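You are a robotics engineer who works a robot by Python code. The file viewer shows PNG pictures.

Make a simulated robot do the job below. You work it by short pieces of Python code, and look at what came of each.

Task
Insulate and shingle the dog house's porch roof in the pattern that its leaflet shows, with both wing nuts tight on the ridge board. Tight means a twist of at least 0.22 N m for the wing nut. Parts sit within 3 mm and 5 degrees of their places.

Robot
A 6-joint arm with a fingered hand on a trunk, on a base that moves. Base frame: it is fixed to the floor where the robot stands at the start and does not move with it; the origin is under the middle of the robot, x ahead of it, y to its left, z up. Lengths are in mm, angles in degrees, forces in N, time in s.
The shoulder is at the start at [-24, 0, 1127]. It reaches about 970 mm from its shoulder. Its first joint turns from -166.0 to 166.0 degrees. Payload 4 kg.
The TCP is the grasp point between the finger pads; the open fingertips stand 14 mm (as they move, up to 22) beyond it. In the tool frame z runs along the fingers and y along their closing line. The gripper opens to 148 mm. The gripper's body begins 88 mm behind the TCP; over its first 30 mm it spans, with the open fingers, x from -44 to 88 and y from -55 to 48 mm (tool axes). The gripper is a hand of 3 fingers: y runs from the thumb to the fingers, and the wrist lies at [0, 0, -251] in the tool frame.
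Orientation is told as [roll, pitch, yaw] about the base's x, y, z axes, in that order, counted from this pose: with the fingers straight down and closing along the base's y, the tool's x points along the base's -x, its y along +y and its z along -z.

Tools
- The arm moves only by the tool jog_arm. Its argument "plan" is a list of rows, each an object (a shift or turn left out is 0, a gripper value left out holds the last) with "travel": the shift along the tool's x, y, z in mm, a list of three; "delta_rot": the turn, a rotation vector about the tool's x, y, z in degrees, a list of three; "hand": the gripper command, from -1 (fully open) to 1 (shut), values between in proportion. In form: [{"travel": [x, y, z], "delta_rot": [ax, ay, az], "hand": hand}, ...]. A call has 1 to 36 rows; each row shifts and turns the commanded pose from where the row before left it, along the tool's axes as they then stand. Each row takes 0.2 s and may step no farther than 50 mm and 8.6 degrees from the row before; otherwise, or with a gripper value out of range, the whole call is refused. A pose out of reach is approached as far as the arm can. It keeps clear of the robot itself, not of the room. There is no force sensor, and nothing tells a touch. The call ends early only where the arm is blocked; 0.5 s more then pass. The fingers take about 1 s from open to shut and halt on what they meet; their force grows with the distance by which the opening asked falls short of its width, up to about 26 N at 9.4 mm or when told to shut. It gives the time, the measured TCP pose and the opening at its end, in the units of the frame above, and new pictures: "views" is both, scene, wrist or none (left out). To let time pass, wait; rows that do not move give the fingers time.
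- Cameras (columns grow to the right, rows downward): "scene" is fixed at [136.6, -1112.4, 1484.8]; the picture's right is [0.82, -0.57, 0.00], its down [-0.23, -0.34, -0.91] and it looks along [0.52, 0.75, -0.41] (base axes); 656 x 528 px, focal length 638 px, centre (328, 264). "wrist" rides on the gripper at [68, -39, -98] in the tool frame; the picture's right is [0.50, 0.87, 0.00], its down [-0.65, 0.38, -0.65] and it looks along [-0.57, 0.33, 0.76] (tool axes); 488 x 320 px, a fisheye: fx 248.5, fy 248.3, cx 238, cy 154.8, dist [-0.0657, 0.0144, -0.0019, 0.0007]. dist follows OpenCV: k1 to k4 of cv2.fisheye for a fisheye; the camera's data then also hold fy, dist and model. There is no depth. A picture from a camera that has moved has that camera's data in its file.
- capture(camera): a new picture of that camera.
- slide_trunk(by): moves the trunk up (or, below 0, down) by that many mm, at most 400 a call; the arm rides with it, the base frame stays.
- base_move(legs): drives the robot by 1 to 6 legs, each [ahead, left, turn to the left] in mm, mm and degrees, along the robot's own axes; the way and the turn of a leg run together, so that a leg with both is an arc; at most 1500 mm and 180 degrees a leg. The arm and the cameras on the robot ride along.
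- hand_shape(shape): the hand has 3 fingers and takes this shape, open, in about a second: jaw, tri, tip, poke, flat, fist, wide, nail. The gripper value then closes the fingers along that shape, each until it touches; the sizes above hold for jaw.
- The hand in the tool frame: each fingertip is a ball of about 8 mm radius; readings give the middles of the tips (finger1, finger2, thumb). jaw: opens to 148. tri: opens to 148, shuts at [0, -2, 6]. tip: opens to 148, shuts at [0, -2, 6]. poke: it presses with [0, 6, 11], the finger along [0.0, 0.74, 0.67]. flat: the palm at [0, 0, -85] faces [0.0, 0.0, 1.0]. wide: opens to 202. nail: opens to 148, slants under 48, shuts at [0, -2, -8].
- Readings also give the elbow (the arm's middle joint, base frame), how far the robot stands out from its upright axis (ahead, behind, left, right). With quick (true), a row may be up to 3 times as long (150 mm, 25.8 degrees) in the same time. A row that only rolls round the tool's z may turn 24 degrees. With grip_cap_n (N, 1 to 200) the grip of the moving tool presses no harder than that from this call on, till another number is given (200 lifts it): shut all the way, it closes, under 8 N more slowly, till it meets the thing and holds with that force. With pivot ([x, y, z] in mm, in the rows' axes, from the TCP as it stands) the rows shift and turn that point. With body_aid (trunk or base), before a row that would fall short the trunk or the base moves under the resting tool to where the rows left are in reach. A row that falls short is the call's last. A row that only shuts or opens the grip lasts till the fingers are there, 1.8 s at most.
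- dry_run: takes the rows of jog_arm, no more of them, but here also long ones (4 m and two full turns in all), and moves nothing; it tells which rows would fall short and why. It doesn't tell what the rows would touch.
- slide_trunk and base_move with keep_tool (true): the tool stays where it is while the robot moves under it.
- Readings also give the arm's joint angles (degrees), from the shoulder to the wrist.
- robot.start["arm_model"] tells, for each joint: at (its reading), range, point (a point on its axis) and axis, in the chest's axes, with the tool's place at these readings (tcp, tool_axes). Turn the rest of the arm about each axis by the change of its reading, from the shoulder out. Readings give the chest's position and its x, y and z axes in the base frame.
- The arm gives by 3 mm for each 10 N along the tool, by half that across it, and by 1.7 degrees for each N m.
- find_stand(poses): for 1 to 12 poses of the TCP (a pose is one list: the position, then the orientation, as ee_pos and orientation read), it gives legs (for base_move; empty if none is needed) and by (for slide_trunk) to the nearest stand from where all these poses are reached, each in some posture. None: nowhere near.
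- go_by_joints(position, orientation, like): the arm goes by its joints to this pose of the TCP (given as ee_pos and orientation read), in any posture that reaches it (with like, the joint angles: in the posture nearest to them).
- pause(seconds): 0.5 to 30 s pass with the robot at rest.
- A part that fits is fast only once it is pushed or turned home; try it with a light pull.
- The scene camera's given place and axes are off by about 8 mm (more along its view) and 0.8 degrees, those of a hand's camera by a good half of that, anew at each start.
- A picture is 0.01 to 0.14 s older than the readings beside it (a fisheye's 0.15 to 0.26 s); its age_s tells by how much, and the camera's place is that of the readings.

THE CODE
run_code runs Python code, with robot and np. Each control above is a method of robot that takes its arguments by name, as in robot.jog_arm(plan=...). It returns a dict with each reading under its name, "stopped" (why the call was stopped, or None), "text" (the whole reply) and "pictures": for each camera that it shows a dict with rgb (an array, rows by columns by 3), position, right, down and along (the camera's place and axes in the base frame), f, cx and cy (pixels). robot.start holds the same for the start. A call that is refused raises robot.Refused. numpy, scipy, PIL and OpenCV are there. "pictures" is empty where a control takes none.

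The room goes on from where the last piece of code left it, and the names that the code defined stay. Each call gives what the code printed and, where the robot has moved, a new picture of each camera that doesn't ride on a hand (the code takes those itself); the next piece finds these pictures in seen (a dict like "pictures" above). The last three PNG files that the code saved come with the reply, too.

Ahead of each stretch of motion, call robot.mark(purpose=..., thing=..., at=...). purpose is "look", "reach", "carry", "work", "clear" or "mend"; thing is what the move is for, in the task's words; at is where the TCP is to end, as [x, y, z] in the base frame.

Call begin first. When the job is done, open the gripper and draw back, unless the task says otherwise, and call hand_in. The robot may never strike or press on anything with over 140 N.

Request:
begin()

```text
The code runs in /workdir/runs/start0.
time_s: 0.0
ee_pos: [145.0, -390.9, 1200.0]
orientation: [0.0, 0.1, 0.0]
width: 148.0
shape: jaw
fingertips: [[70.6, 40.3, 5.8], [-71.0, 42.0, 6.0], [-0.2, -82.6, 6.1]]
joint angles: [72.1, 4.0, 0.0, 97.0, 7.4, 76.8, -163.7]
elbow: [43.0, -61.1, 1492.7]
trunk travel left (down, up): [-276.0, 40.0]
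robot x, y, heading: [-2.2, -0.4, -0.1]
stands out: [260.0, 277.0, 357.0, 482.0]
chest position: [-53.1, 0.2, 1131.0]
chest axes: [[0.9914, 0.0, -0.1307], [0.0, 1.0, 0.0], [0.1307, 0.0, 0.9914]]
at 0 s; pictures: scene
```

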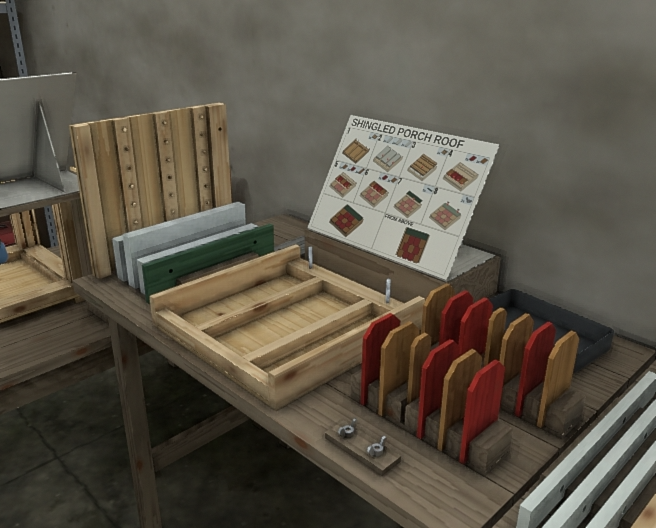

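```python
from PIL import Image
import cv2, json
s=robot.start
print({k:v for k,v in s.items() if k not in('pictures',)})
p=s['pictures']['scene']
print({k:v for k,v in p.items() if k!='rgb'})
def save(img,name,scale=1,box=None):
    if box: img=img[box[1]:box[3],box[0]:box[2]]
    if scale!=1: img=cv2.resize(img,None,fx=scale,fy=scale,interpolation=cv2.INTER_CUBIC)
    Image.fromarray(img).save(name)
save(p['rgb'],'sc_leaf.png',6,(300,105,510,290))
save(p['rgb'],'sc_all.png',2)
w=robot.capture(camera='wrist')
print(w['text'])
pw=w['pictures']['wrist']
print({k:v for k,v in pw.items() if k!='rgb'})
save(pw['rgb'],'w0.png',3)
```

```text
{'stopped': None, 'text': 'time_s: 0.0\nee_pos: [145.0, -390.9, 1200.0]\norientation: [0.0, 0.1, 0.0]\nwidth: 148.0\nshape: jaw\nfingertips: [[70.6, 40.3, 5.8], [-71.0, 42.0, 6.0], [-0.2, -82.6, 6.1]]\njoint angles: [72.1, 4.0, 0.0, 97.0, 7.4, 76.8, -163.7]\nelbow: [43.0, -61.1, 1492.7]\ntrunk travel left (down, up): [-276.0, 40.0]\nrobot x, y, heading: [-2.2, -0.4, -0.1]\nstands out: [260.0, 277.0, 357.0, 482.0]\nchest position: [-53.1, 0.2, 1131.0]\nchest axes: [[0.9914, 0.0, -0.1307], [0.0, 1.0, 0.0], [0.1307, 0.0, 0.9914]]', 'time_s': 0.0, 'ee_pos': [145.0, -390.9, 1200.0], 'orientation': [0.0, 0.1, 0.0], 'width': 148.0, 'shape': 'jaw', 'fingertips': [[70.6, 40.3, 5.8], [-71.0, 42.0, 6.0], [-0.2, -82.6, 6.1]], 'joint angles': [72.1, 4.0, 0.0, 97.0, 7.4, 76.8, -163.7], 'elbow': [43.0, -61.1, 1492.7], 'trunk travel left (down, up)': [-276.0, 40.0], 'robot x, y, heading': [-2.2, -0.4, -0.1], 'stands out': [260.0, 277.0, 357.0, 482.0], 'chest position': [-53.1, 0.2, 1131.0], 'chest axes': [[0.9914, 0.0, -0.1307], [0.0, 1.0, 0.0], [0.1307, 0.0, 0.9914]], 'arm_model': {'at': [72.11, 4.03, 0.0, 96.95, 7.38, 76.79, -163.67], 'range': [[-164.0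, 164.0], [-84.0, 118.0], [0.0, 0.0], [2.0, 147.0], [-164.0, 164.0], [-115.0, 115.0], [-172.0, 172.0]], 'point': [[30.0, 0.0, -167.5], [30.0, 0.0, 0.0], [32.4, -7.5, 112.0], [49.7, -61.1, 370.8], [85.3, -171.3, 387.1], [156.2, -390.9, 342.3], [165.4, -390.9, 272.9]], 'axis': [[0.0, 0.0, -1.0], [0.9516, 0.3072, 0.0], [0.0, 0.0, 0.0], [0.9516, 0.3072, 0.0], [0.3016, -0.9342, -0.1904], [0.9513, 0.2814, 0.1261], [0.1314, -0.0001, -0.9913]], 'slides': [False, False, False, False, False, False, False], 'tcp': [189.1, -390.9, 93.8], 'tool_axes': [[-0.9913, -0.0002, -0.1314], [-0.0002, 1.0, -0.0001], [0.1314, -0.0001, -0.9913]]}}
{'position': array([  136.6, -1112.4,  1484.8]), 'right': array([ 0.8246, -0.5657,  0.    ]), 'down': array([-0.2299, -0.3351, -0.9137]), 'along': array([ 0.5169,  0.7534, -0.4064]), 'f': 638.4, 'cx': 328.0, 'cy': 264.0, 'age_s': 0.124}
taken
{'position': array([  77.3, -430. , 1297.6]), 'right': array([-4.993e-01,  8.664e-01,  5.000e-04]), 'down': array([0.6555, 0.3774, 0.6541]), 'along': array([ 0.5665,  0.3269, -0.7564]), 'f': 248.5, 'cx': 238.0, 'cy': 154.8, 'fy': 248.3, 'dist': array([-0.0657,  0.0144, -0.0019,  0.0007]), 'model': 'fisheye', 'age_s': 0.218}
at 0 s; pictures: sc_leaf.png, sc_all.png, w0.png
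```

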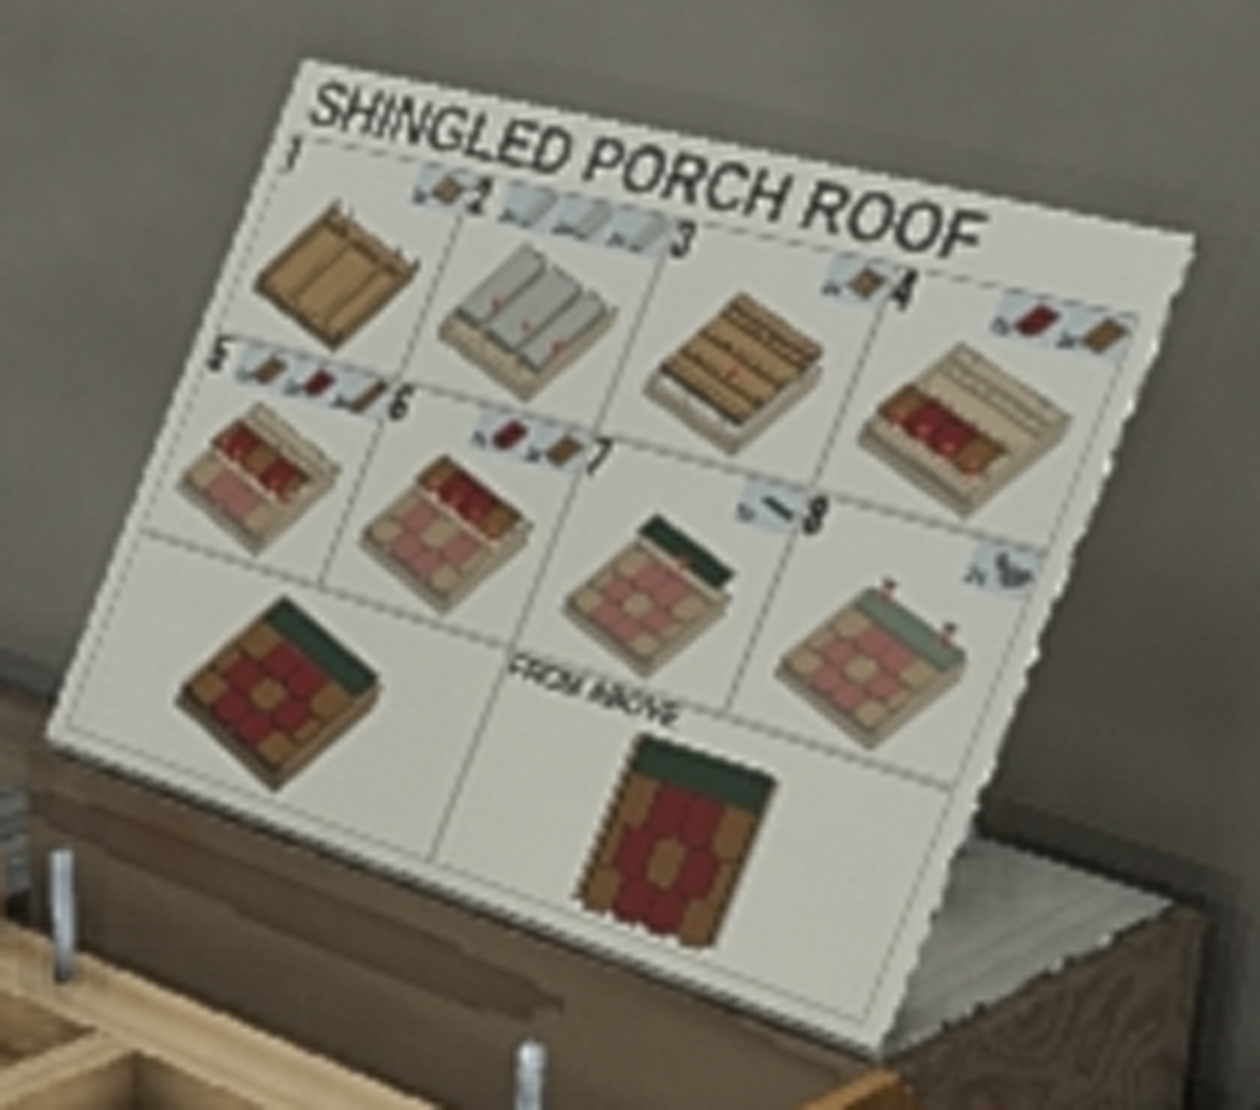

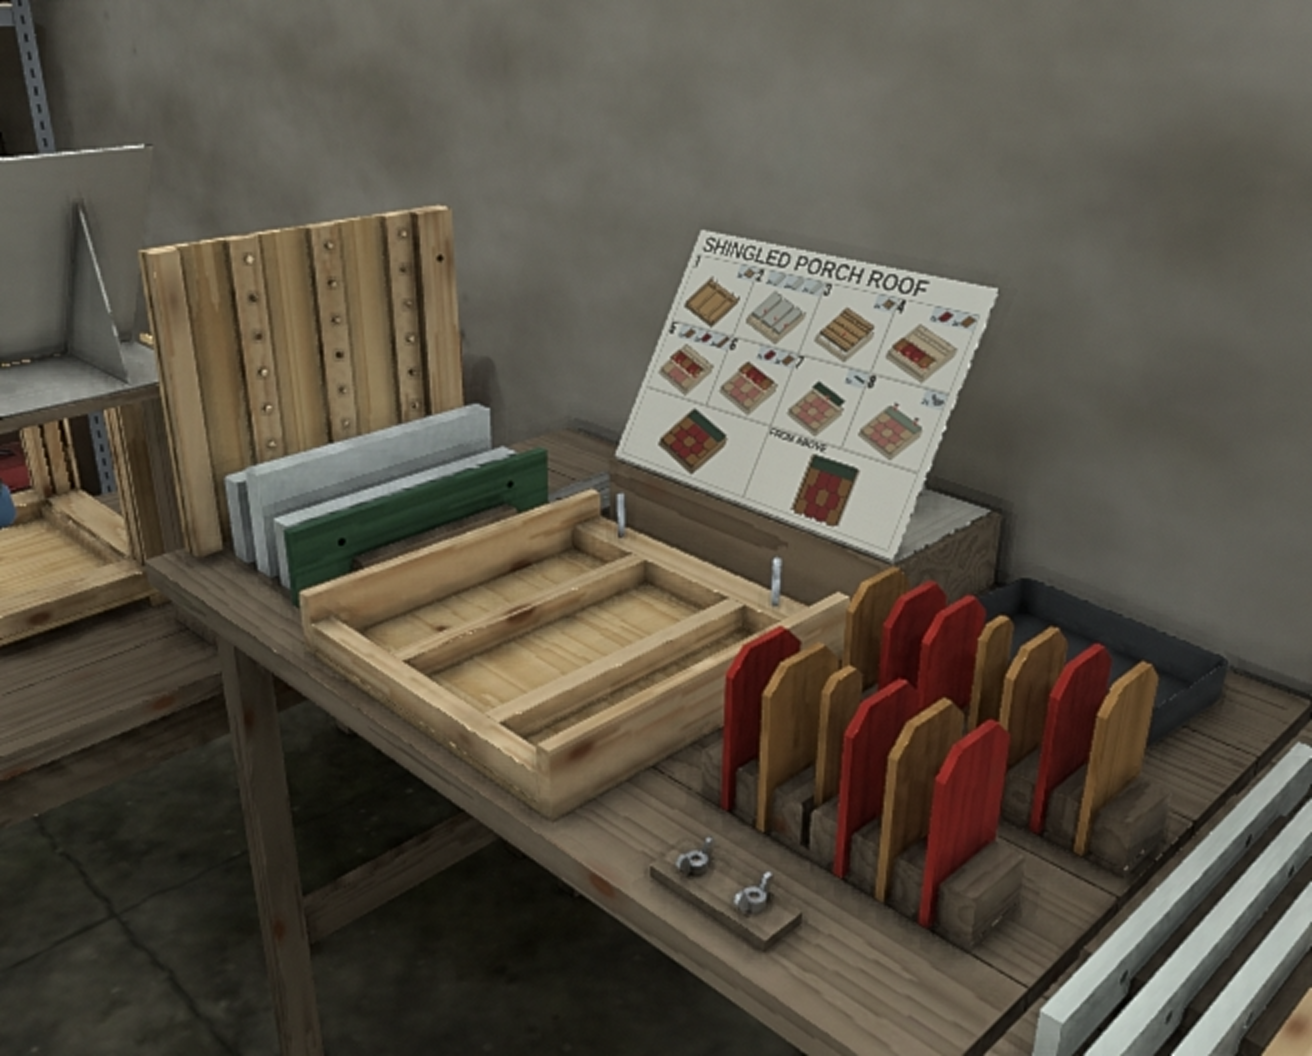

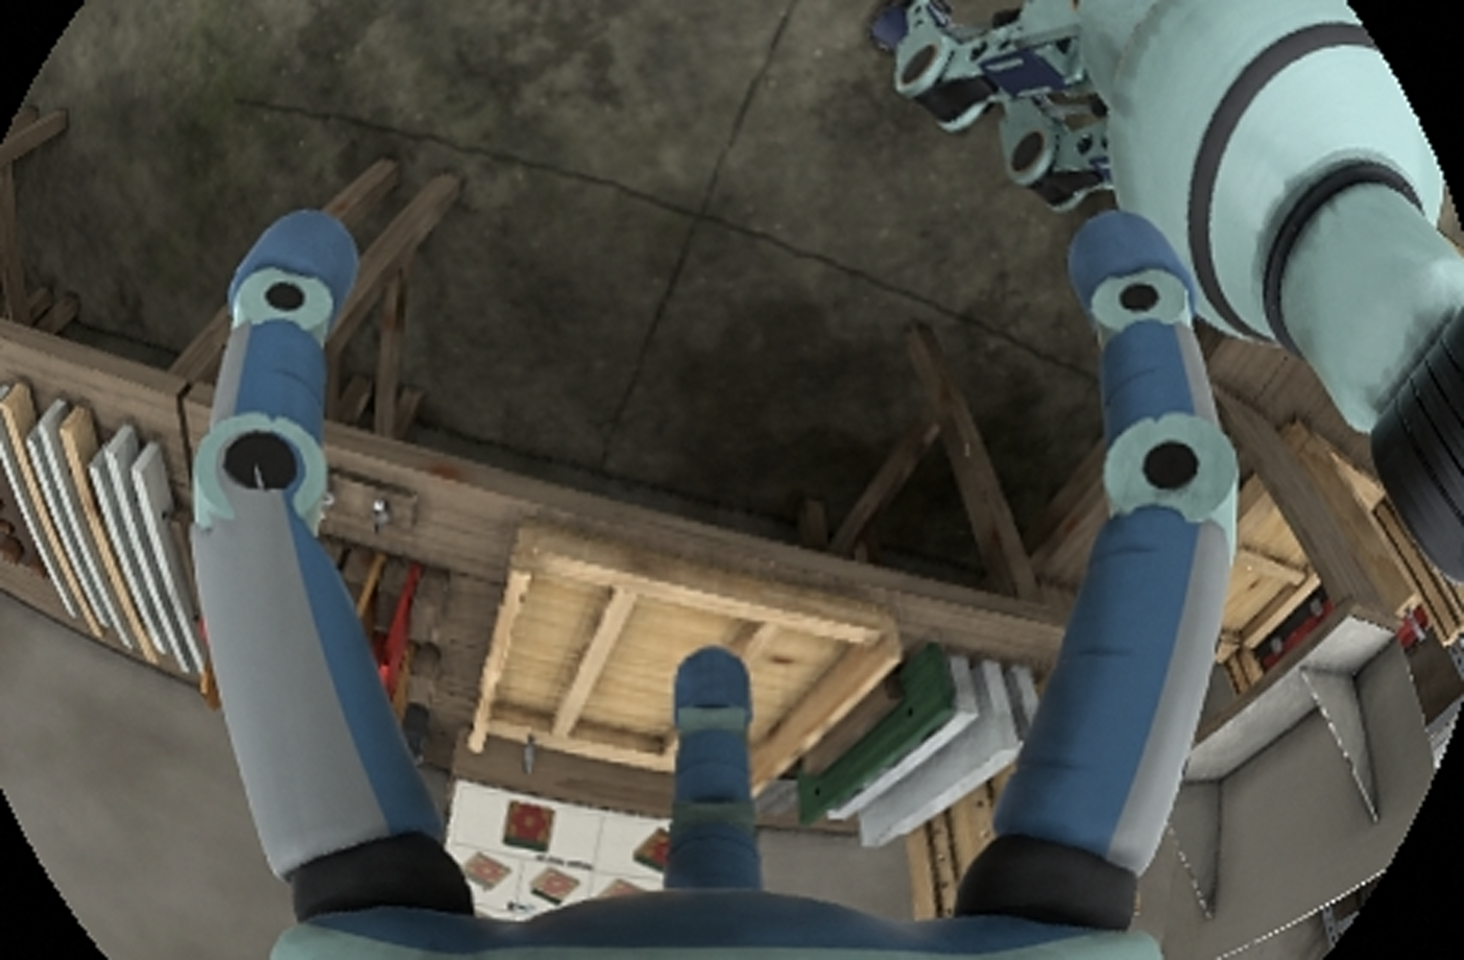

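```python
sc0=p
save(p['rgb'],'a.png',6,(60,90,300,320))
save(p['rgb'],'b.png',6,(345,270,600,480))
save(p['rgb'],'c.png',5,(140,230,440,420))
```

```text
at 0 s; pictures: a.png, b.png, c.png
```

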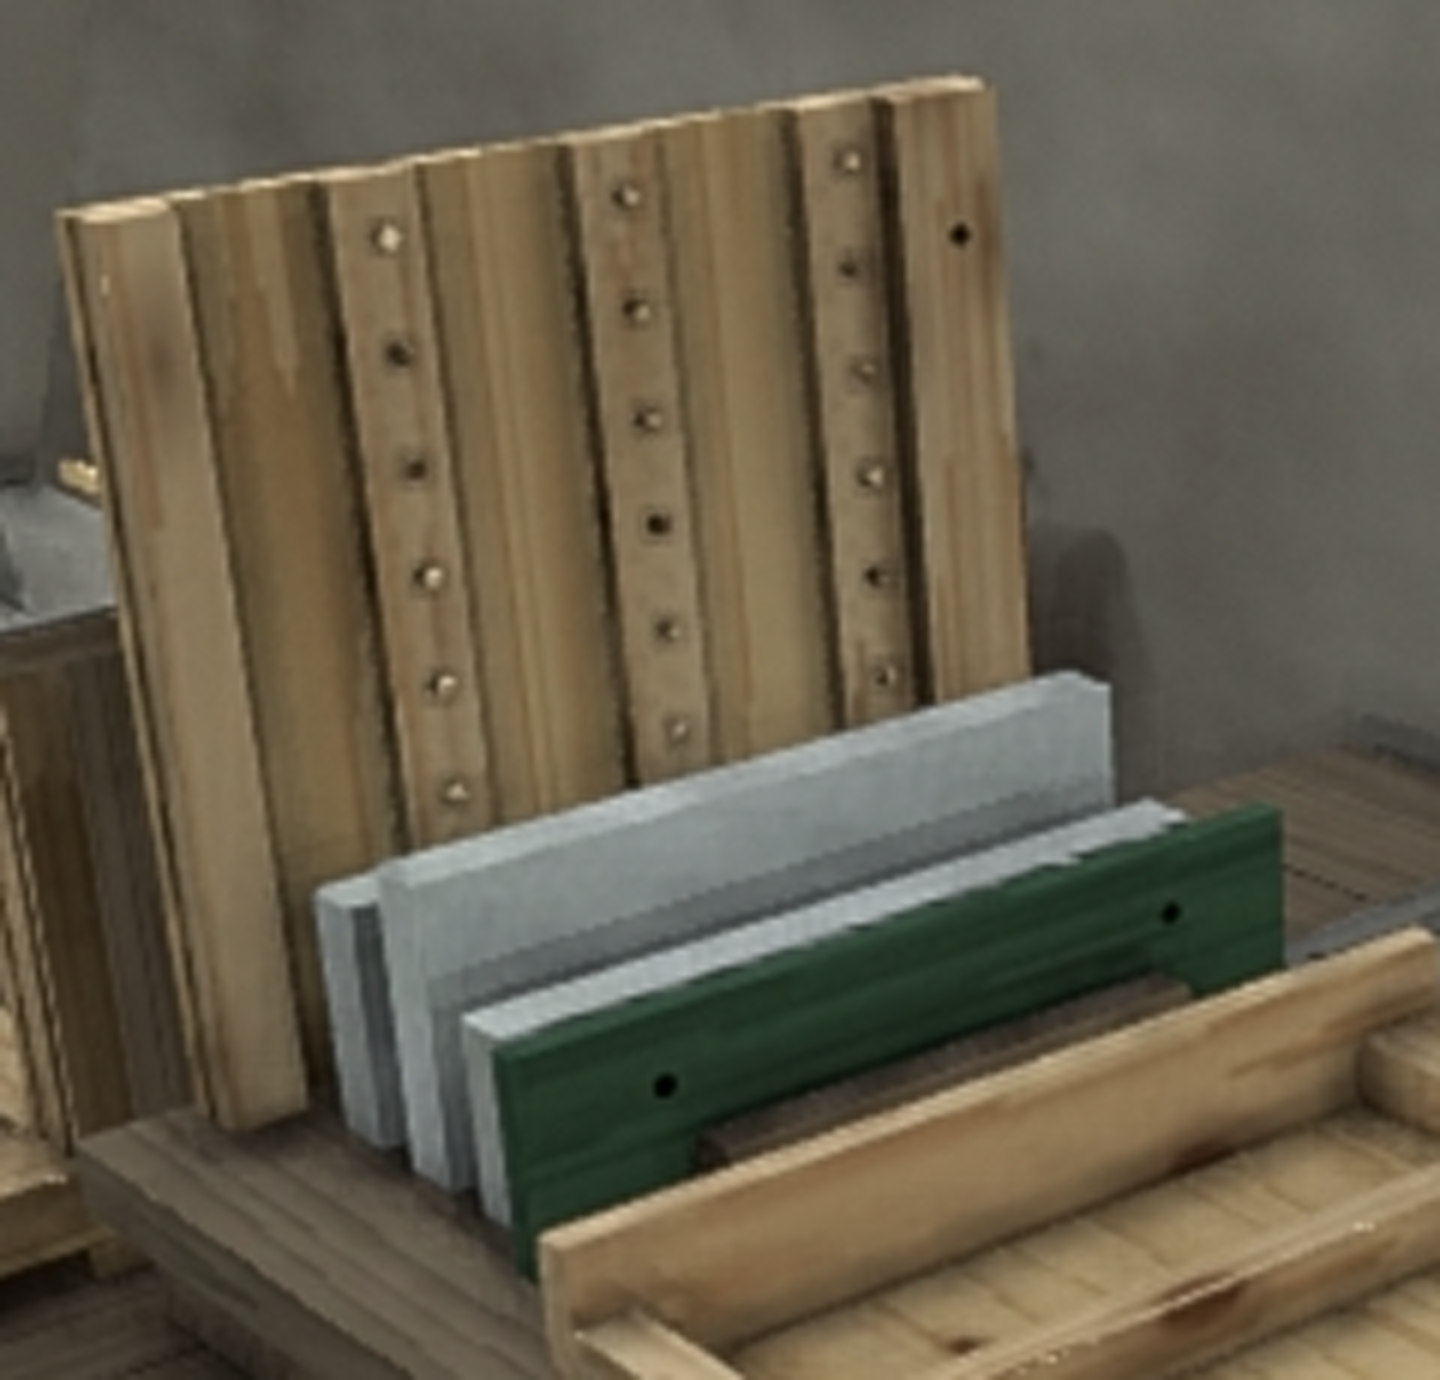

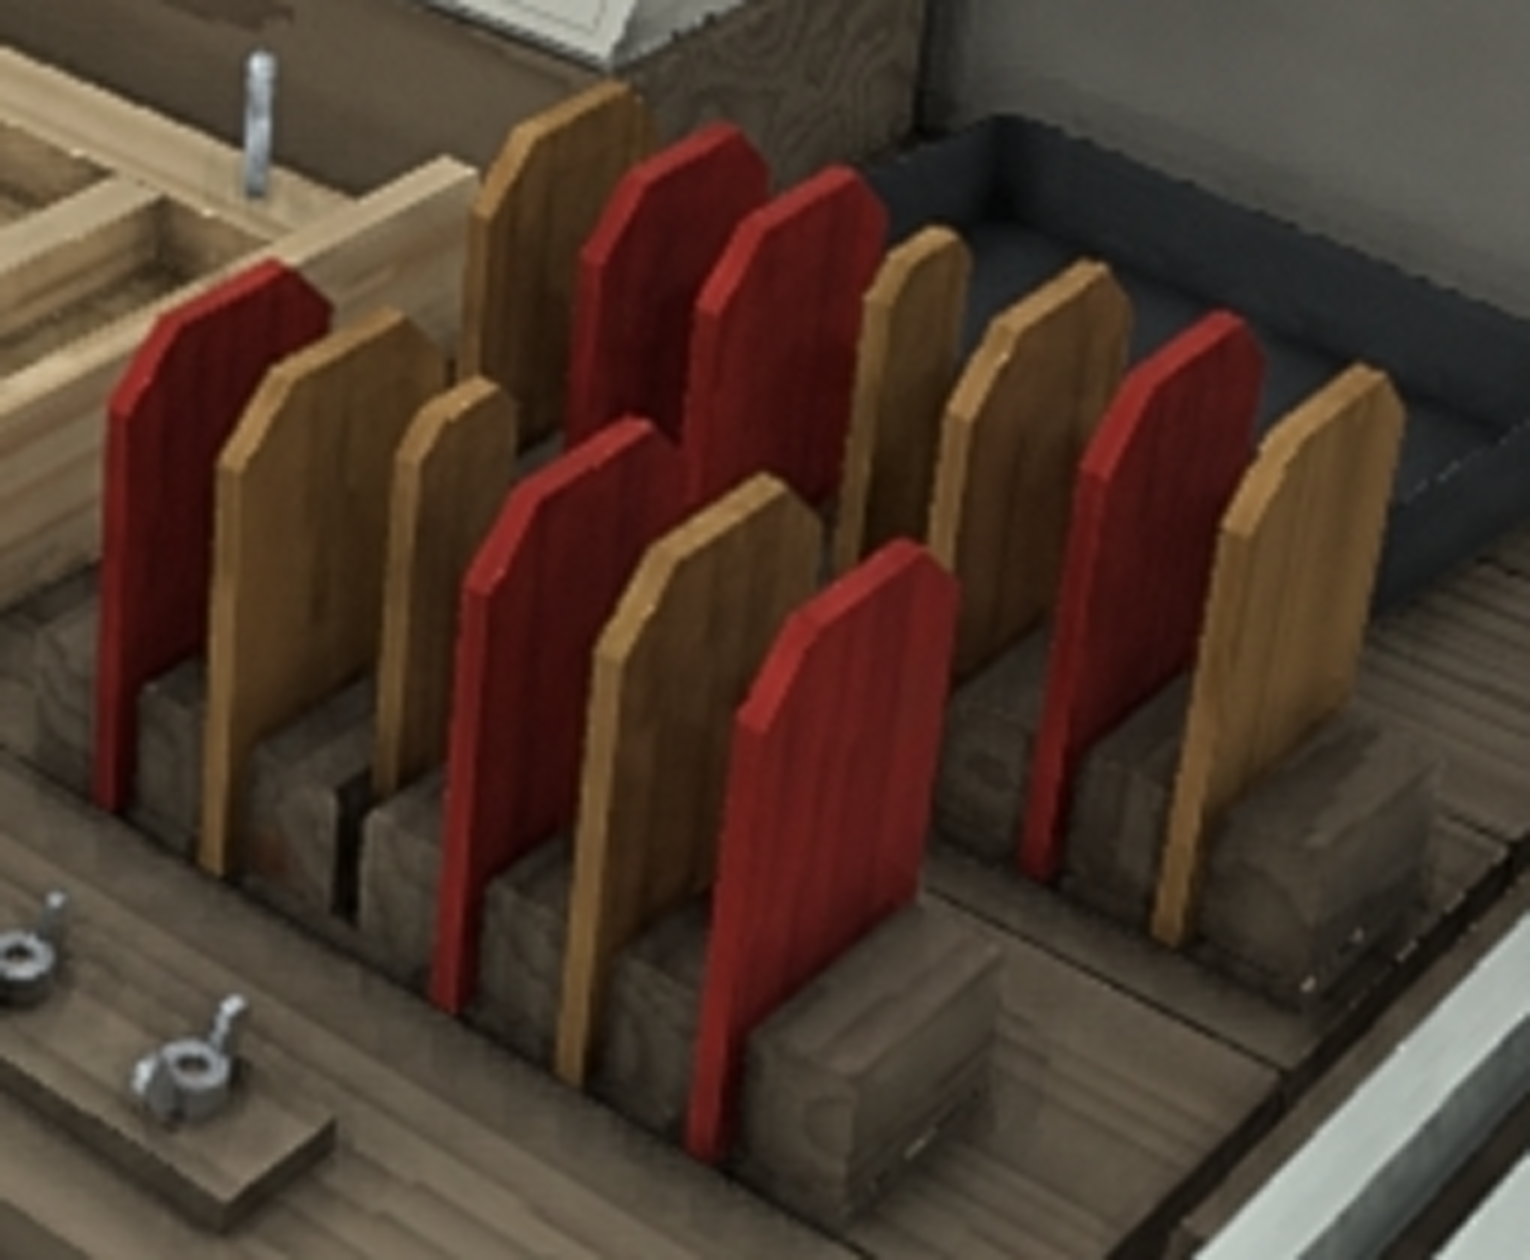

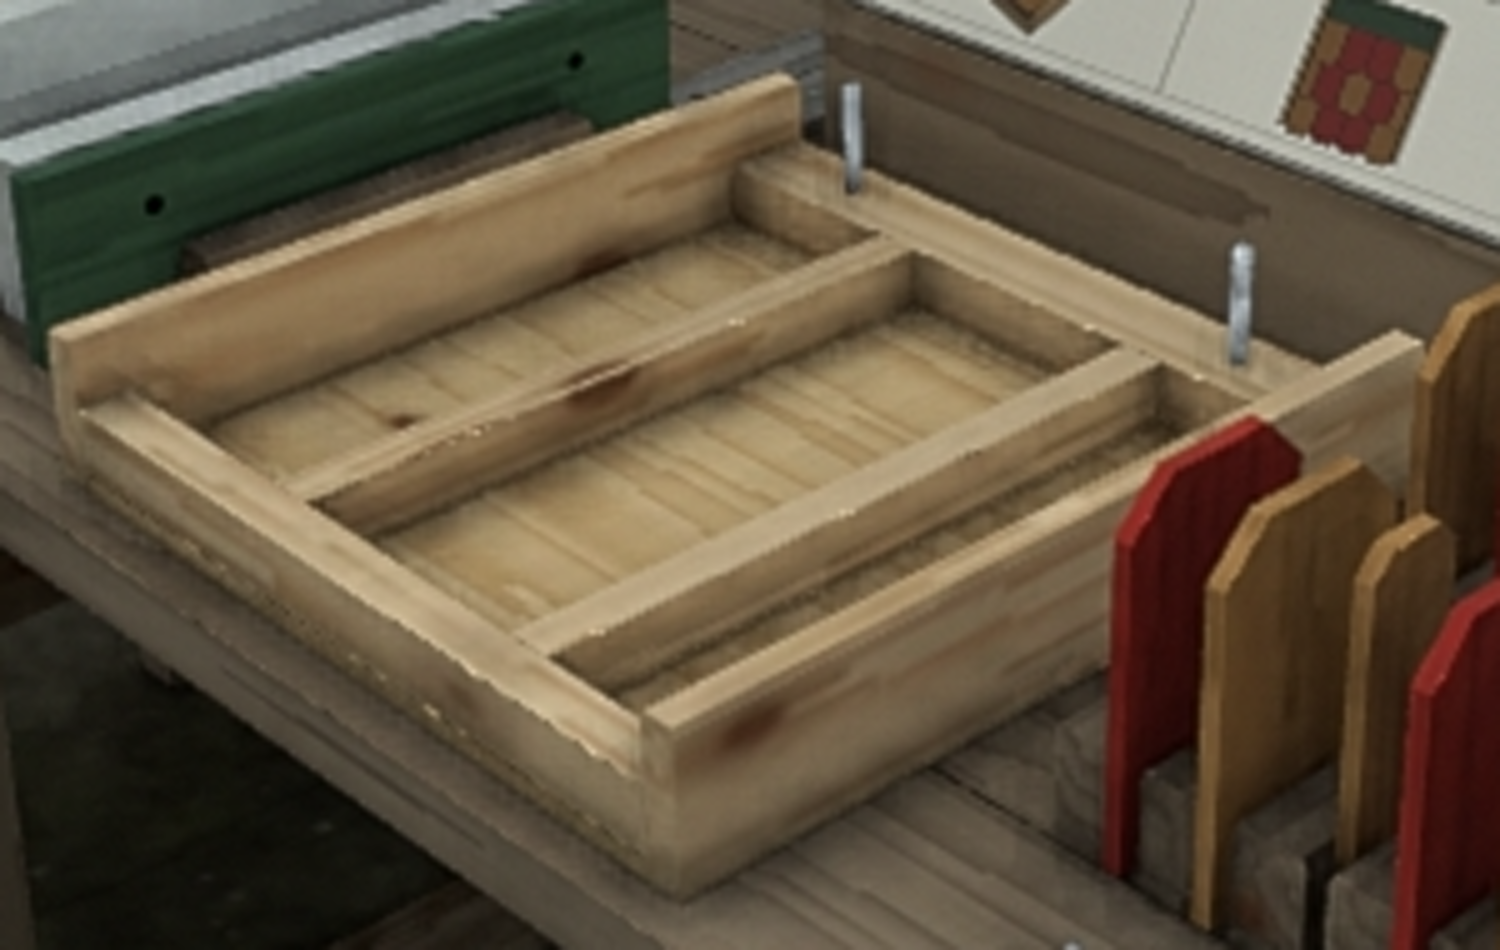

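```python
from scipy.spatial.transform import Rotation as Rot
from scipy.optimize import least_squares
np.set_printoptions(precision=1,suppress=True,linewidth=160)
def camR(c):
    M=np.array([c['right'],c['down'],c['along']],float).T
    U,_,Vt=np.linalg.svd(M); return U@Vt
def ray(c,u,v):
    if c.get('model')=='fisheye':
        x=(u-c['cx'])/c['f']; y=(v-c['cy'])/c['fy']; td=np.hypot(x,y); k=c['dist']; t=td
        for _ in range(20):
            t-= (t*(1+k[0]*t**2+k[1]*t**4+k[2]*t**6+k[3]*t**8)-td)/(1+3*k[0]*t**2+5*k[1]*t**4+7*k[2]*t**6+9*k[3]*t**8)
        d=np.array([np.sin(t)*x/max(td,1e-9),np.sin(t)*y/max(td,1e-9),np.cos(t)])
    else:
        d=np.array([(u-c['cx'])/c['f'],(v-c['cy'])/c['f'],1.]); d/=np.linalg.norm(d)
    return np.array(c['position'],float),camR(c)@d
def proj(c,P):
    P=np.atleast_2d(np.array(P,float)); q=(P-c['position'])@camR(c)
    if c.get('model')=='fisheye':
        r=np.hypot(q[:,0],q[:,1]); t=np.arctan2(r,q[:,2]); k=c['dist']
        td=t*(1+k[0]*t**2+k[1]*t**4+k[2]*t**6+k[3]*t**8); r=np.maximum(r,1e-9)
        return np.c_[c['cx']+c['f']*td*q[:,0]/r,c['cy']+c['fy']*td*q[:,1]/r]
    return np.c_[c['cx']+c['f']*q[:,0]/q[:,2],c['cy']+c['f']*q[:,1]/q[:,2]]
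def onplane(c,u,v,axis,val):
    o,d=ray(c,u,v); return o+d*(val-o[axis])/d[axis]
def tri(*obs):
    A=np.zeros((3,3));b=np.zeros(3);rs=[ray(*o) for o in obs]
    for o,d in rs:
        M=np.eye(3)-np.outer(d,d);A+=M;b+=M@o
    P=np.linalg.solve(A,b)
    return P,[round(float(np.linalg.norm(np.cross(P-o,d))),1) for o,d in rs]
def px(X,Y,scale,box=(0,0)): return (box[0]+(X+.5)/scale-.5, box[1]+(Y+.5)/scale-.5)
w0=pw
C=lambda X,Y:px(X,Y,5,(140,230))
W=lambda X,Y:px(X,Y,3)
print('stud R base',tri((sc0,*C(1240,362)),(w0,*W(529,738))))
print('stud R top',tri((sc0,*C(1243,242)),(w0,*W(529,772))))
print('front right top',tri((sc0,*C(660,720)),(w0,*W(520,573))))
print('back right top',tri((sc0,*C(1410,338)),(w0,*W(476,750))))
print('front left top',tri((sc0,*C(58,330)),(w0,*W(898,645))))
print('nut1',tri((sc0,*px(695,858,2)),(w0,*W(380,512))))
print('ridge front top',tri((sc0,*C(15,178)),(w0,*W(952,706))))
print('ridge back top',tri((sc0,*px(1270,806,6,(60,90))),(w0,*W(803,822))))
save(w0['rgb'],'a.png',6,(100,150,360,320))
```

```text
stud R base (array([ 893.1, -224.3,  880.3]), [3.1, 3.1])
stud R top (array([ 898.8, -216.1,  927.1]), [5.6, 5.6])
front right top (array([ 555.1, -341.5,  903.4]), [0.8, 0.8])
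back right top (array([ 933.8, -280. ,  901.7]), [4.2, 4.2])
front left top (array([476.2,  -6. , 918.1]), [8.0, 8.0])
nut1 (array([ 609.8, -474.9,  854.8]), [0.0, 0.0])
ridge front top (array([494.5,  77.2, 951.3]), [4.1, 4.1])
ridge back top (array([830.3, 138.7, 945.4]), [9.5, 9.5])
at 0 s; pictures: a.png
```

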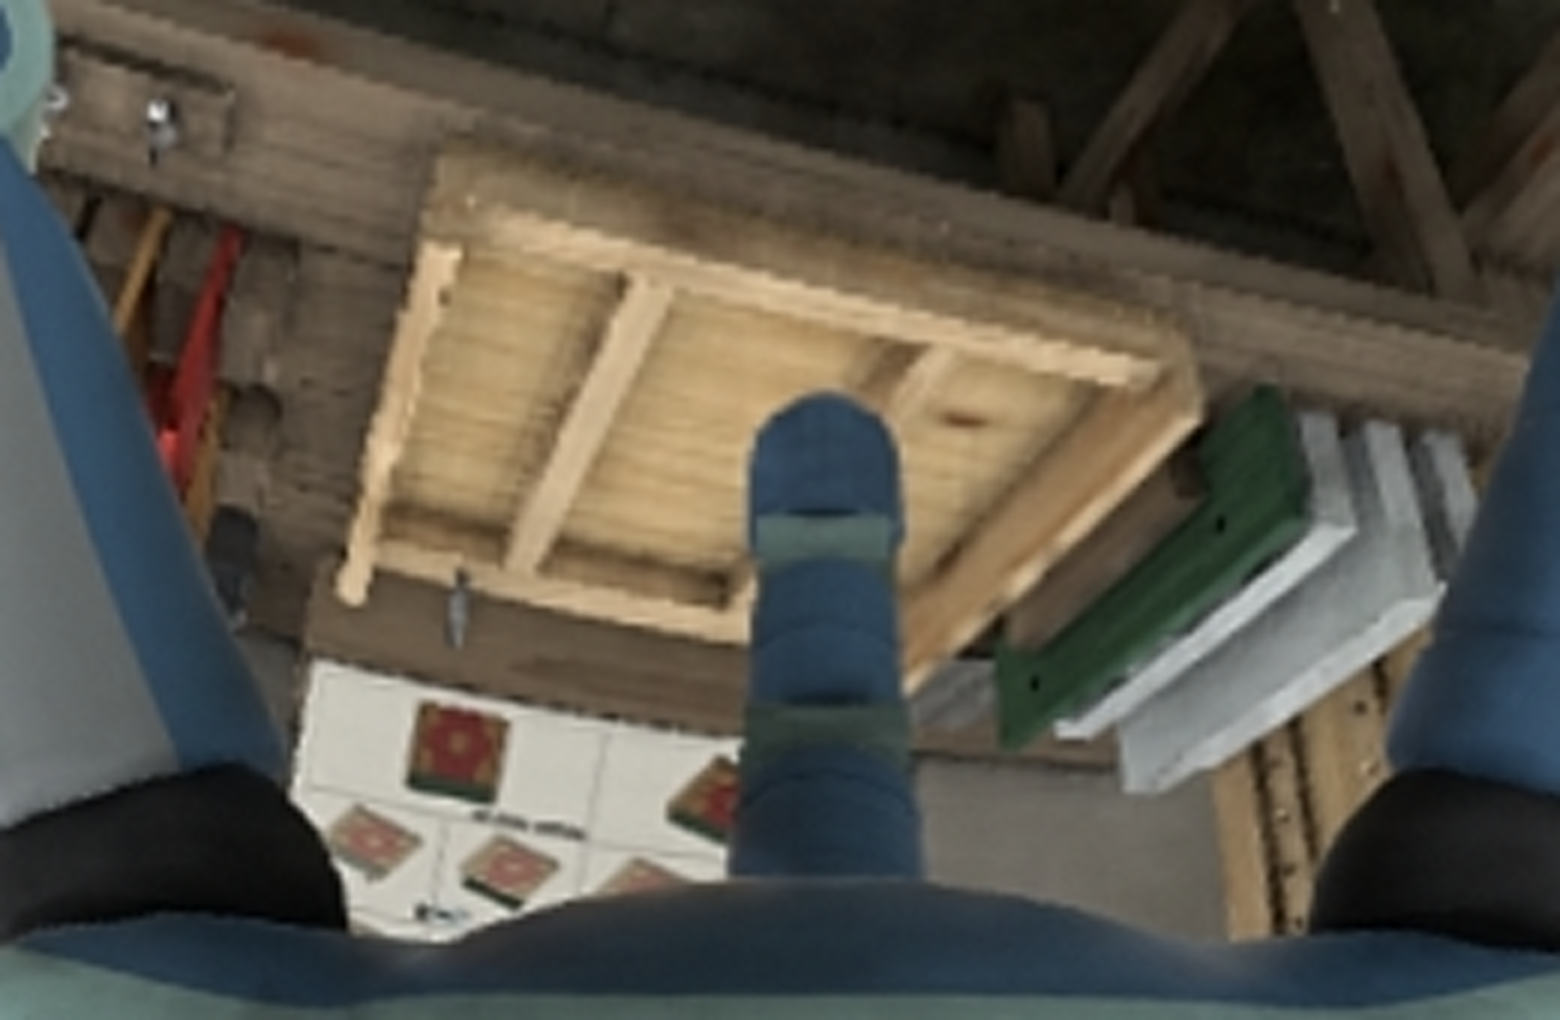

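```python
A=lambda X,Y:px(X,Y,6,(60,90)); B=lambda X,Y:px(X,Y,6,(345,270)); S2=lambda X,Y:px(X,Y,2)
zt=835
def vert(c,uv,P):  # height of the point over P seen at uv
    o,d=ray(c,*uv); t=np.dot(P[:2]-o[:2],d[:2])/np.dot(d[:2],d[:2]); return (o+t*d)
fr=onplane(sc0,*C(680,900),2,zt); print('FR bottom',fr, vert(sc0,C(672,732),fr))
zs=vert(sc0,C(672,732),fr)[2]
pts={k:onplane(sc0,*C(*v),2,zs) for k,v in dict(FRo=(672,732),FRi=(641,711),BRo=(1424,343),BRi=(1397,330),FLo=(50,329),FLi=(70,340),BLo=(778,72),BLi=(798,82)).items()}
for k,v in pts.items(): print(k,v)
d=pts['BRo']-pts['FRo']; print(np.linalg.norm(d),np.degrees(np.arctan2(d[1],d[0])))
d=pts['BLo']-pts['FLo']; print(np.linalg.norm(d),np.degrees(np.arctan2(d[1],d[0])))
d=pts['FLo']-pts['FRo']; print(np.linalg.norm(d),np.degrees(np.arctan2(d[1],d[0])))
d=pts['BLo']-pts['BRo']; print(np.linalg.norm(d),np.degrees(np.arctan2(d[1],d[0])))
th=np.radians(10); Rt=Rot.from_euler('z',th).as_matrix(); Ot=np.array([*fr[:2],zt])
T=lambda P:(np.array(P)-Ot)@Rt
for k,v in pts.items(): print(k,T(v))
for k,uv in dict(tFL=S2(146,563),tF2=S2(870,1050),tBR=S2(1311,700),tBL=S2(572,430),tR=S2(985,1045)).items(): print(k,T(onplane(sc0,*uv,2,zt)))
for k,b,t in [('sh6',(720,1162),(762,730)),('sh5',(582,1088),(618,658)),('sh4',(458,1015),(487,598)),('sh2',(222,877),(240,470)),('sh1',(117,812),(130,415)),('b7',(1180,947),(1245,535)),('b6',(1050,880),(1105,478))]:
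    P=onplane(sc0,*B(*b),2,zt); print(k,T(P),T(vert(sc0,B(*t),P)))
for k,b,t in [('deck',(243,1132),(97,222)),('ins3',(372,1148),(340,908)),('ins2',(445,1195),(410,885)),('ins1',(512,1235),(495,1037)),('ridge',(535,1285),(513,1058))]:
    P=onplane(sc0,*A(*b),2,zt); print(k,T(P),T(vert(sc0,A(*t),P)))
```

```text
FR bottom [ 556.  -347.8  835. ] [ 555.7 -347.6  901.1]
FRo [ 555.7 -347.6  901.1]
FRi [ 553.4 -331.4  901.1]
BRo [ 943.1 -279.   901.1]
BRi [ 941.9 -264.2  901.1]
FLo [492.5  45.2 901.1]
FLi [495.6  31.1 901.1]
BLo [881.  112.9 901.1]
BLi [882.2  96.7 901.1]
393.4507934881687 10.030446555910418
394.3700994164132 9.891962854639566
397.8244354443584 99.13716843223311
396.8867714982919 99.00249164706115
FRo [-0.3  0.2 66.1]
FRi [ 0.3 16.6 66.1]
BRo [393.2   0.4  66.1]
BRi [394.6  15.2  66.1]
FLo [  5.7 398.   66.1]
FLi [  6.4 383.6  66.1]
BLo [400.1 397.3  66.1]
BLi [398.4 381.   66.1]
tFL [-23.1 713.2   0. ]
tF2 [  -9.8 -332.9    0. ]
tBR [ 642.5 -367.9    0. ]
tBL [643.1 714.5   0. ]
tR [  47.4 -383.2    0. ]
sh6 [ 115.5 -293.2    0. ] [ 114.8 -292.1  127. ]
sh5 [ 113.3 -253.4    0. ] [ 112.9 -252.7  128.7]
sh4 [ 113.3 -214.1    0. ] [ 113.  -213.8  127.2]
sh2 [ 112.9 -133.7    0. ] [ 113.1 -133.9  128.7]
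sh1 [114. -94.   0.] [114.3 -94.3 127.9]
b7 [ 271.7 -331.1    0. ] [ 271.3 -330.2  127.7]
b6 [ 272.6 -292.1    0. ] [ 272.  -291.   126.8]
deck [ 30.8 683.6   0. ] [ 30.7 683.6 361.3]
ins3 [ 60.1 634.1   0. ] [ 61.1 633.7 101.7]
ins2 [ 59.6 575.9  -0. ] [ 62.1 574.7 127.5]
ins1 [ 60.5 527.4   0. ] [ 63.3 526.   80.9]
ridge [ 45.7 485.1   0. ] [ 47.9 484.   90.8]
at 0 s; pictures: none, as the robot has not moved
```

```python
am=s['arm_model']; JI=[0,1,3,4,5,6]
q_at=np.array(am['at'])[JI]; q_rng=np.array(am['range'])[JI]
Jp=np.array(am['point'])[JI]; Ja=np.array(am['axis'])[JI]; Ja/=np.linalg.norm(Ja,axis=1)[:,None]
tcp0=np.array(am['tcp']); Rtool0=np.array(am['tool_axes']).T
def fk_c(q,joints=False):
    R=np.eye(3);t=np.zeros(3);ps=[];axs=[]
    for i in range(6):
        ps.append(R@Jp[i]+t); axs.append(R@Ja[i])
        Ri=Rot.from_rotvec(Ja[i]*np.radians(q[i]-q_at[i])).as_matrix()
        t=t+R@(Jp[i]-Ri@Jp[i]); R=R@Ri
    if joints: return R@tcp0+t,R@Rtool0,np.array(ps),np.array(axs)
    return R@tcp0+t,R@Rtool0
R0=np.diag([-1.,1,-1])
def o2R(o): return Rot.from_euler('xyz',o,degrees=True).as_matrix()@R0
def R2o(R): return Rot.from_matrix(R@R0.T).as_euler('xyz',degrees=True)
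def chest(r): return np.array(r['chest position']),np.array(r['chest axes']).T
def ik(P,R,ch,q0,it=60):
    cp,cR=ch; Pc=cR.T@(P-cp); Rc=cR.T@R; q=np.array(q0,float)
    for _ in range(it):
        p_,R_,ps,axs=fk_c(q,True)
        e=np.r_[Pc-p_,200*Rot.from_matrix(Rc@R_.T).as_rotvec()]
        if np.linalg.norm(e)<0.2: break
        J=np.array([np.r_[np.cross(axs[i],p_-ps[i]),200*axs[i]] for i in range(6)]).T
        dq=J.T@np.linalg.solve(J@J.T+25*np.eye(6),e); m=np.abs(dq).max()
        if m>0.3: dq*=0.3/m
        q+=np.degrees(dq)
    return q,np.linalg.norm(e)
def margin(q): return float(np.min(np.minimum(q-q_rng[:,0],q_rng[:,1]-q)))
cp,cR=chest(s); p_,R_=fk_c(q_at); print(cp+cR@p_,R2o(cR@R_))
for k,uv,v in [('ridge hole1',A(665,1085),484),('ridge hole2',A(1171,913),484),('ridge top back',A(1283,815),484),('ridge top front',A(513,1058),484),('ins2 back top',A(1110,686),575),('ins1 back top',A(1188,820),526),('deck hole',A(960,234),680),('deck back top',A(993,92),680),('peg1',A(388,238),680),('peg1b',A(457,793),680),('peg2',A(629,195),680),('peg3',A(851,160),680),('b1 L',A(330,195),686),('b1 R',A(415,180),686),('b2 L',A(572,160),686),('b2 R',A(652,145),686),('eave R',A(175,208),683),('ridgeb L',A(893,105),680)]:
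    o,d=ray(sc0,*uv); o=T(o); d=d@Rt; print(k,o+d*(v-o[1])/d[1])
for k,uv in dict(railF_in_L=C(135,395),railF_out_L=C(80,412),raf1_f=C(312,500),raf1_fl=C(280,487),raf1_b=C(915,250),raf1_bl=C(885,236),raf2_f=C(552,657),raf2_fl=C(515,635),raf2_b=C(1162,363),raf2_bl=C(1120,345),railB_in_L=C(737,163),railB_out_L=C(800,143),studL=C(852,190),studR=C(1240,362)).items():
    print(k,T(onplane(sc0,*uv,2,835+39)))
P=onplane(sc0,*C(915,250),2,874); print(T(vert(sc0,C(915,308),P)))
P=onplane(sc0,*C(1240,362),2,874); print(T(vert(sc0,C(1243,242),P)))
print(robot.find_stand(poses=[[*(Ot+Rt@np.array([317,-330,115])),0,0,10]])['text'])
```

```text
[ 146.6 -390.7 1199.3] [-0. -0.  0.]
ridge hole1 [106.7 484.   61.3]
ridge hole2 [344.4 484.   62.7]
ridge top back [405.3 484.   89.5]
ridge top front [ 47.9 484.   90.7]
ins2 back top [387.7 575.  128.2]
ins1 back top [387.9 526.   80.5]
deck hole [400.  680.  302.5]
deck back top [421.8 680.  359.5]
peg1 [139.6 680.  339.8]
peg1b [138.3 680.  116.5]
peg2 [243.8 680.  341.3]
peg3 [348.4 680.  340.9]
b1 L [121.6 686.  357.7]
b1 R [156.6 686.  358.4]
b2 L [223.8 686.  356.9]
b2 R [259.9 686.  357.9]
eave R [ 60.  683.  362.2]
ridgeb L [371.1 680.  360.5]
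railF_in_L [ 25.1 370.7  39. ]
railF_out_L [  1.5 373.4  39. ]
raf1_f [ 27.7 248.5  39. ]
raf1_fl [ 24.6 265.5  39. ]
raf1_b [347.3 247.4  39. ]
raf1_bl [347.9 267.4  39. ]
raf2_f [24.9 96.9 39. ]
raf2_fl [ 24.4 117.5  39. ]
raf2_b [344.5  96.9  39. ]
raf2_bl [344.1 120.2  39. ]
railB_in_L [353.9 375.6  39. ]
railB_out_L [391.2 372.4  39. ]
studL [371.6 314.7  39. ]
studR [368.3  74.8  39. ]
[347.3 247.4  10.1]
[367.8  75.5  94. ]
legs: [[450.0, -375.0, 0.0]]
by: 0.0
at 0 s; pictures: scene
```

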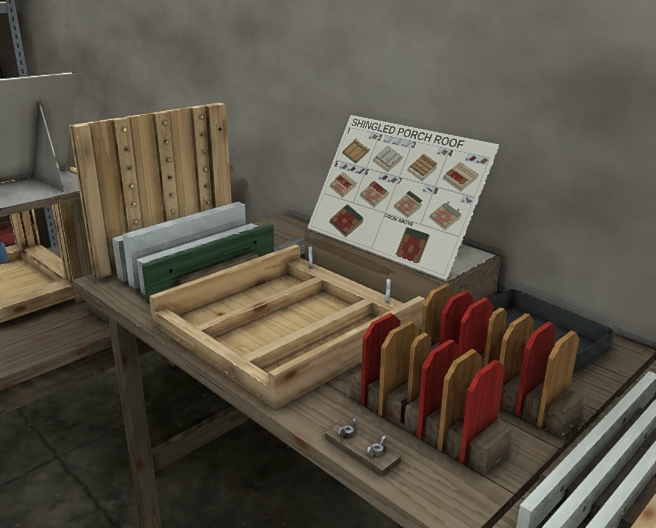

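```python
for e in (2,10,20,30,60,97,130,147):
    q=q_at.copy(); q[2]=e; _,_,ps,_=fk_c(q,True); print(e,np.linalg.norm(ps[4]-ps[1]))
Wd=lambda p:Ot+Rt@np.array(p,float)
def frame(z,y):
    z=np.array(z,float);z/=np.linalg.norm(z);y=np.array(y,float);y-=z*(y@z);y/=np.linalg.norm(y);return np.c_[np.cross(y,z),y,z]
cp0,cR0=chest(s)
def chest_at(u,v,hd=0,dz=0):
    Rz=Rot.from_euler('z',10+hd,degrees=True).as_matrix(); b=Wd([u,v,0]); b[2]=0
    return b+Rz@(cp0+[2.2,0.4,dz]),Rz@cR0
def seeds():
    for j1 in(-40,40):
        for j5,j6 in((0,60),(0,-60),(90,60),(-90,60),(90,-60),(-90,-60),(160,60),(-160,60)):
            for j7 in(-100,0,100): yield [j1,30,80,j5,j6,j7]
def allik(p,R,ch):
    out=[]
    for sd in seeds():
        q,e=ik(Wd(p),Rt@R,ch,sd,40)
        q=(q+180)%360-180
        if e<1 and margin(q)>0 and not any(np.abs(q-o).max()<3 for o in out): out.append(q)
    return out
cs=lambda a:np.cos(np.radians(a)); sn=lambda a:np.sin(np.radians(a))
tests={'ins pick end thumb-v':([80,527,55],frame([cs(30),0,-sn(30)],[0,1,0])),
'ins3 pick end':([80,640,70],frame([cs(30),0,-sn(30)],[0,1,0])),
'ins place R':([45,57,80],frame([cs(15)*cs(30),cs(15)*sn(30),-sn(15)],[0,0,-1])),
'ins place L':([45,320,80],frame([cs(15)*cs(30),cs(15)*sn(30),-sn(15)],[0,0,-1])),
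'deck pick':([190,685,180],frame([0,1,0],[1,0,0])),
'deck pick2':([190,685,180],frame([0,1,0],[-1,0,0])),
'deck place':([190,195,60],frame([0,0,-1],[1,0,0])),
'deck place2':([190,195,60],frame([0,0,-1],[-1,0,0])),
'nut':([370,75,90],frame([0,0,-1],[1,0,0])),}
ch=chest_at(-330,300)
for k,(p_,R_) in tests.items(): print(k,[q.round() for q in allik(p_,R_,ch)])
```

```text
2 721.2651960794467
10 723.9373689871321
20 722.3256603771614
30 715.2252798359909
60 661.7423517492372
97 534.4820382732821
130 374.10413503470824
147 278.7523589744126
ins pick end thumb-v [array([ -45.,   40.,  138., -134.,   66.,   88.]), array([-45.,  40., 138.,  46., -66., -92.])]
ins3 pick end [array([ -56.,   42.,  123., -117.,   60.,   75.]), array([ -56.,   42.,  123.,   63.,  -60., -105.])]
ins place R [array([ 61.,  50., 118.,  88.,  82.,   8.])]
ins place L []
deck pick [array([-14.,  52.,  89., 101.,  81., -59.]), array([-14.,  52.,  89., -79., -81., 121.])]
deck pick2 [array([-14.,  52.,  89., 101.,  81., 121.]), array([-14.,  52.,  89., -79., -81., -59.])]
deck place [array([ 11.,  36.,  93.,   2.,  43., -13.])]
deck place2 [array([ 11.,  36.,  93.,   2.,  43., 167.])]
nut []
at 0 s; pictures: none, as the robot has not moved
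```

```python
ch=chest(s)
def Rx(a): return Rot.from_euler('x',a,degrees=True).as_matrix()
def Ry(a): return Rot.from_euler('y',a,degrees=True).as_matrix()
def Rz(a): return Rot.from_euler('z',a,degrees=True).as_matrix()
RA=lambda b:frame([cs(b),0,-sn(b)],[0,-1,0]); RB=lambda b:frame([cs(b),0,-sn(b)],[0,1,0])
for nm,Rp,roll in(('A',RA(10),90),('B',RB(25),-90)):
    for k,(p_,R_) in {'pick1':([75,538,55],Rp),'pick3':([75,646,60],Rp),'lift3':([75,600,170],Rp),'plR':([-12,57,48],Ry(5)@Rx(roll)@Rp),'plM':([-12,183,48],Ry(5)@Rx(roll)@Rp),'plL':([-12,320,48],Ry(5)@Rx(roll)@Rp),
      'plR dn':([-12,57,48],Ry(5)@Rx(-roll)@Rp),'plL dn':([-12,320,48],Ry(5)@Rx(-roll)@Rp)}.items():
        print(nm,k,[q.round() for q in allik(p_,R_,ch)])
print(T(s['ee_pos']),T([0,0,835]))
```

```text
A pick1 [array([-24.,  53., 125.,  14., -86.,  88.])]
A pick3 [array([ -39.,   54.,  118., -151.,   80.,  -95.]), array([-39.,  54., 118.,  29., -80.,  85.])]
A lift3 [array([ -34.,   35.,  129., -154.,   73.,  -98.]), array([-34.,  35., 129.,  26., -73.,  82.])]
A plR [array([  47.,   64.,   94.,  -68.,  -84., -162.]), array([ 47.,  64.,  94., 112.,  84.,  18.])]
A plM [array([ 38.,  59., 115., 122.,  89.,   3.])]
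A plL [array([ 22.,  59., 130., 138.,  98.,  -7.])]
A plR dn [array([ 41.,  60., 109., -41., -85.,   6.])]
A plL dn [array([   7.,   59.,  135.,   -7., -107.,   -3.])]
B pick1 [array([-24.,  43., 127.,  16., -62., -94.])]
B pick3 [array([ -38.,   45.,  119., -147.,   59.,   80.]), array([ -38.,   45.,  119.,   33.,  -59., -100.])]
B lift3 [array([ -34.,   26.,  127., -149.,   49.,   74.]), array([ -34.,   26.,  127.,   31.,  -49., -106.])]
B plR [array([ 34.,  59., 115., 161.,  87.,   2.])]
B plM []
B plL [array([  -6.,   59.,  134., -158.,  105.,    5.])]
B plR dn [array([  49.,   69.,   79.,   96.,   88., -150.]), array([ 49.,  69.,  79., -84., -88.,  30.])]
B plL dn [array([ 28.,  58., 121., -63., -91.,  -2.])]
[-412.2   28.9  365. ] [-487.1  439.     0. ]
at 0 s; pictures: none, as the robot has not moved
```

```python
from scipy.spatial.transform import Slerp
from scipy.interpolate import PchipInterpolator
import time,pickle
last=dict(s); PICS={}; HAND=[-1.0]
def upd(r):
    if 'ee_pos' in r: last.update({k:v for k,v in r.items() if k!='pictures'})
    return r
def poseT(r=None):
    r=r or last; return T(r['ee_pos']),Rt.T@o2R(r['orientation'])
def qnow(): return np.array(last['joint angles'])[JI]
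def status(r=None):
    r=r or last; p_,R_=poseT(r)
    print('t',r['time_s'],'T',p_,'z',np.round(R_[:,2],3).tolist(),'y',np.round(R_[:,1],3).tolist(),'w',r['width'],'q',np.array(r['joint angles'])[JI].round(),'stop',r.get('stopped'))
def hv(w): return float(np.clip(1-2*w/148.,-1,1))
def mkpath(wps,v=40,w=8.2,start=None,ease=True):
    # wps: list of (p,R[,hand]) in the bench frame; smooth path through them, cut in rows
    p0,R0_=start or poseT(); P=[np.array(p0,float)];Rs=[R0_];H=[HAND[0]]
    for wp in wps:
        P.append(np.array(wp[0],float) if wp[0] is not None else P[-1]);Rs.append(wp[1] if wp[1] is not None else Rs[-1]);H.append(wp[2] if len(wp)>2 and wp[2] is not None else H[-1])
    P=np.array(P);rs=Rot.from_matrix(np.array(Rs))
    seg=[max(np.linalg.norm(P[i+1]-P[i])/v,np.degrees((rs[i].inv()*rs[i+1]).magnitude())/w,1e-3) for i in range(len(P)-1)]
    tt=np.r_[0,np.cumsum(seg)]; fp=PchipInterpolator(tt,P); sl=Slerp(tt,rs)
    td=np.linspace(0,tt[-1],600); pd=fp(td); rd=sl(td)
    ds=np.maximum(np.linalg.norm(np.diff(pd,axis=0),axis=1)/v,np.degrees((rd[:-1].inv()*rd[1:]).magnitude())/w); S=np.r_[0,np.cumsum(ds)]+np.arange(600)*1e-9
    n=max(1,int(np.ceil(S[-1]-1e-3)))
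    wts=np.ones(n)
    if ease and n>=3: wts=np.r_[0.5,np.ones(n-1),0.5]
    ts=np.interp(np.r_[0,np.cumsum(wts)]/wts.sum()*S[-1],S,td); ts=np.clip(ts,0,tt[-1])
    return [(fp(t),sl(t).as_matrix(),float(np.interp(t,tt,H))) for t in ts]
def rows_of(path):
    rows=[]
    for (pa,Ra,_),(pb,Rb,hb) in zip(path[:-1],path[1:]):
        rows.append(dict(travel=[round(float(x),3) for x in Ra.T@(pb-pa)],delta_rot=[round(float(x),4) for x in np.degrees(Rot.from_matrix(Ra.T@Rb).as_rotvec())],hand=round(hb,4)))
    return rows
def simq(path,q=None,ch=None,show=True):
    q=qnow() if q is None else q; ch=ch or chest(last); Q=[];E=[]
    for p_,R_,_ in path:
        q,e=ik(Wd(p_),Rt@R_,ch,q); Q.append(q);E.append(e)
    Q=np.array(Q)
    if show: print('rows',len(path)-1,'err',round(max(E),1),'margin',round(min(margin(q) for q in Q)),'max dq',np.abs(np.diff(Q,axis=0)).max(0).round(),'end',Q[-1].round())
    return Q,max(E)
def run(path,views='none',name=None,**kw):
    rows=rows_of(path)
    for i in range(0,len(rows),36):
        r=upd(robot.jog_arm(plan=rows[i:i+36],**kw))
        if r['stopped']: break
    HAND[0]=path[-1][2]; status(r); return r
def go(wps,v=40,w=8.2,check=True,ease=True,**kw):
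    path=mkpath(wps,v,w,ease=ease)
    if check:
        Q,e=simq(path)
        assert e<3 and min(margin(q) for q in Q)>0.5,'path not feasible'
    return run(path,**kw)
def snap(name,cam='wrist'):
    r=robot.capture(camera=cam); c=dict(r['pictures'][cam]); c['pose']=poseT(); c['tips']=np.array(last['fingertips']); c['cam']=cam; PICS[name]=c; return c
def mark(purpose,thing,p): robot.mark(purpose=purpose,thing=thing,at=[round(float(x),1) for x in Wd(p)])
RD=frame([0,0,-1],[0,1,0])
PICS['s0']=dict(sc0,cam='scene'); PICS['w0']=dict(w0,pose=poseT(s),tips=np.array(s['fingertips']),cam='wrist')
mark('reach','insulation board',[20,150,240])
r=go([([20,150,240],Rz(-15)@RD)],v=45)
c=snap('w1'); save(c['rgb'],'a.png',3)
```

```text
rows 12 err 0.0 margin 8 max dq [6. 5. 7. 0. 2. 6.] end [  20.   32.   69.    3.   72. -106.]
t 2.9 T [ 19.7 149.9 239.8] z [-0.003, -0.003, -1.0] y [0.254, 0.967, -0.003] w 148.0 q [  20.   32.   69.    2.   72. -106.] stop None
at 3 s; pictures: scene, a.png
```

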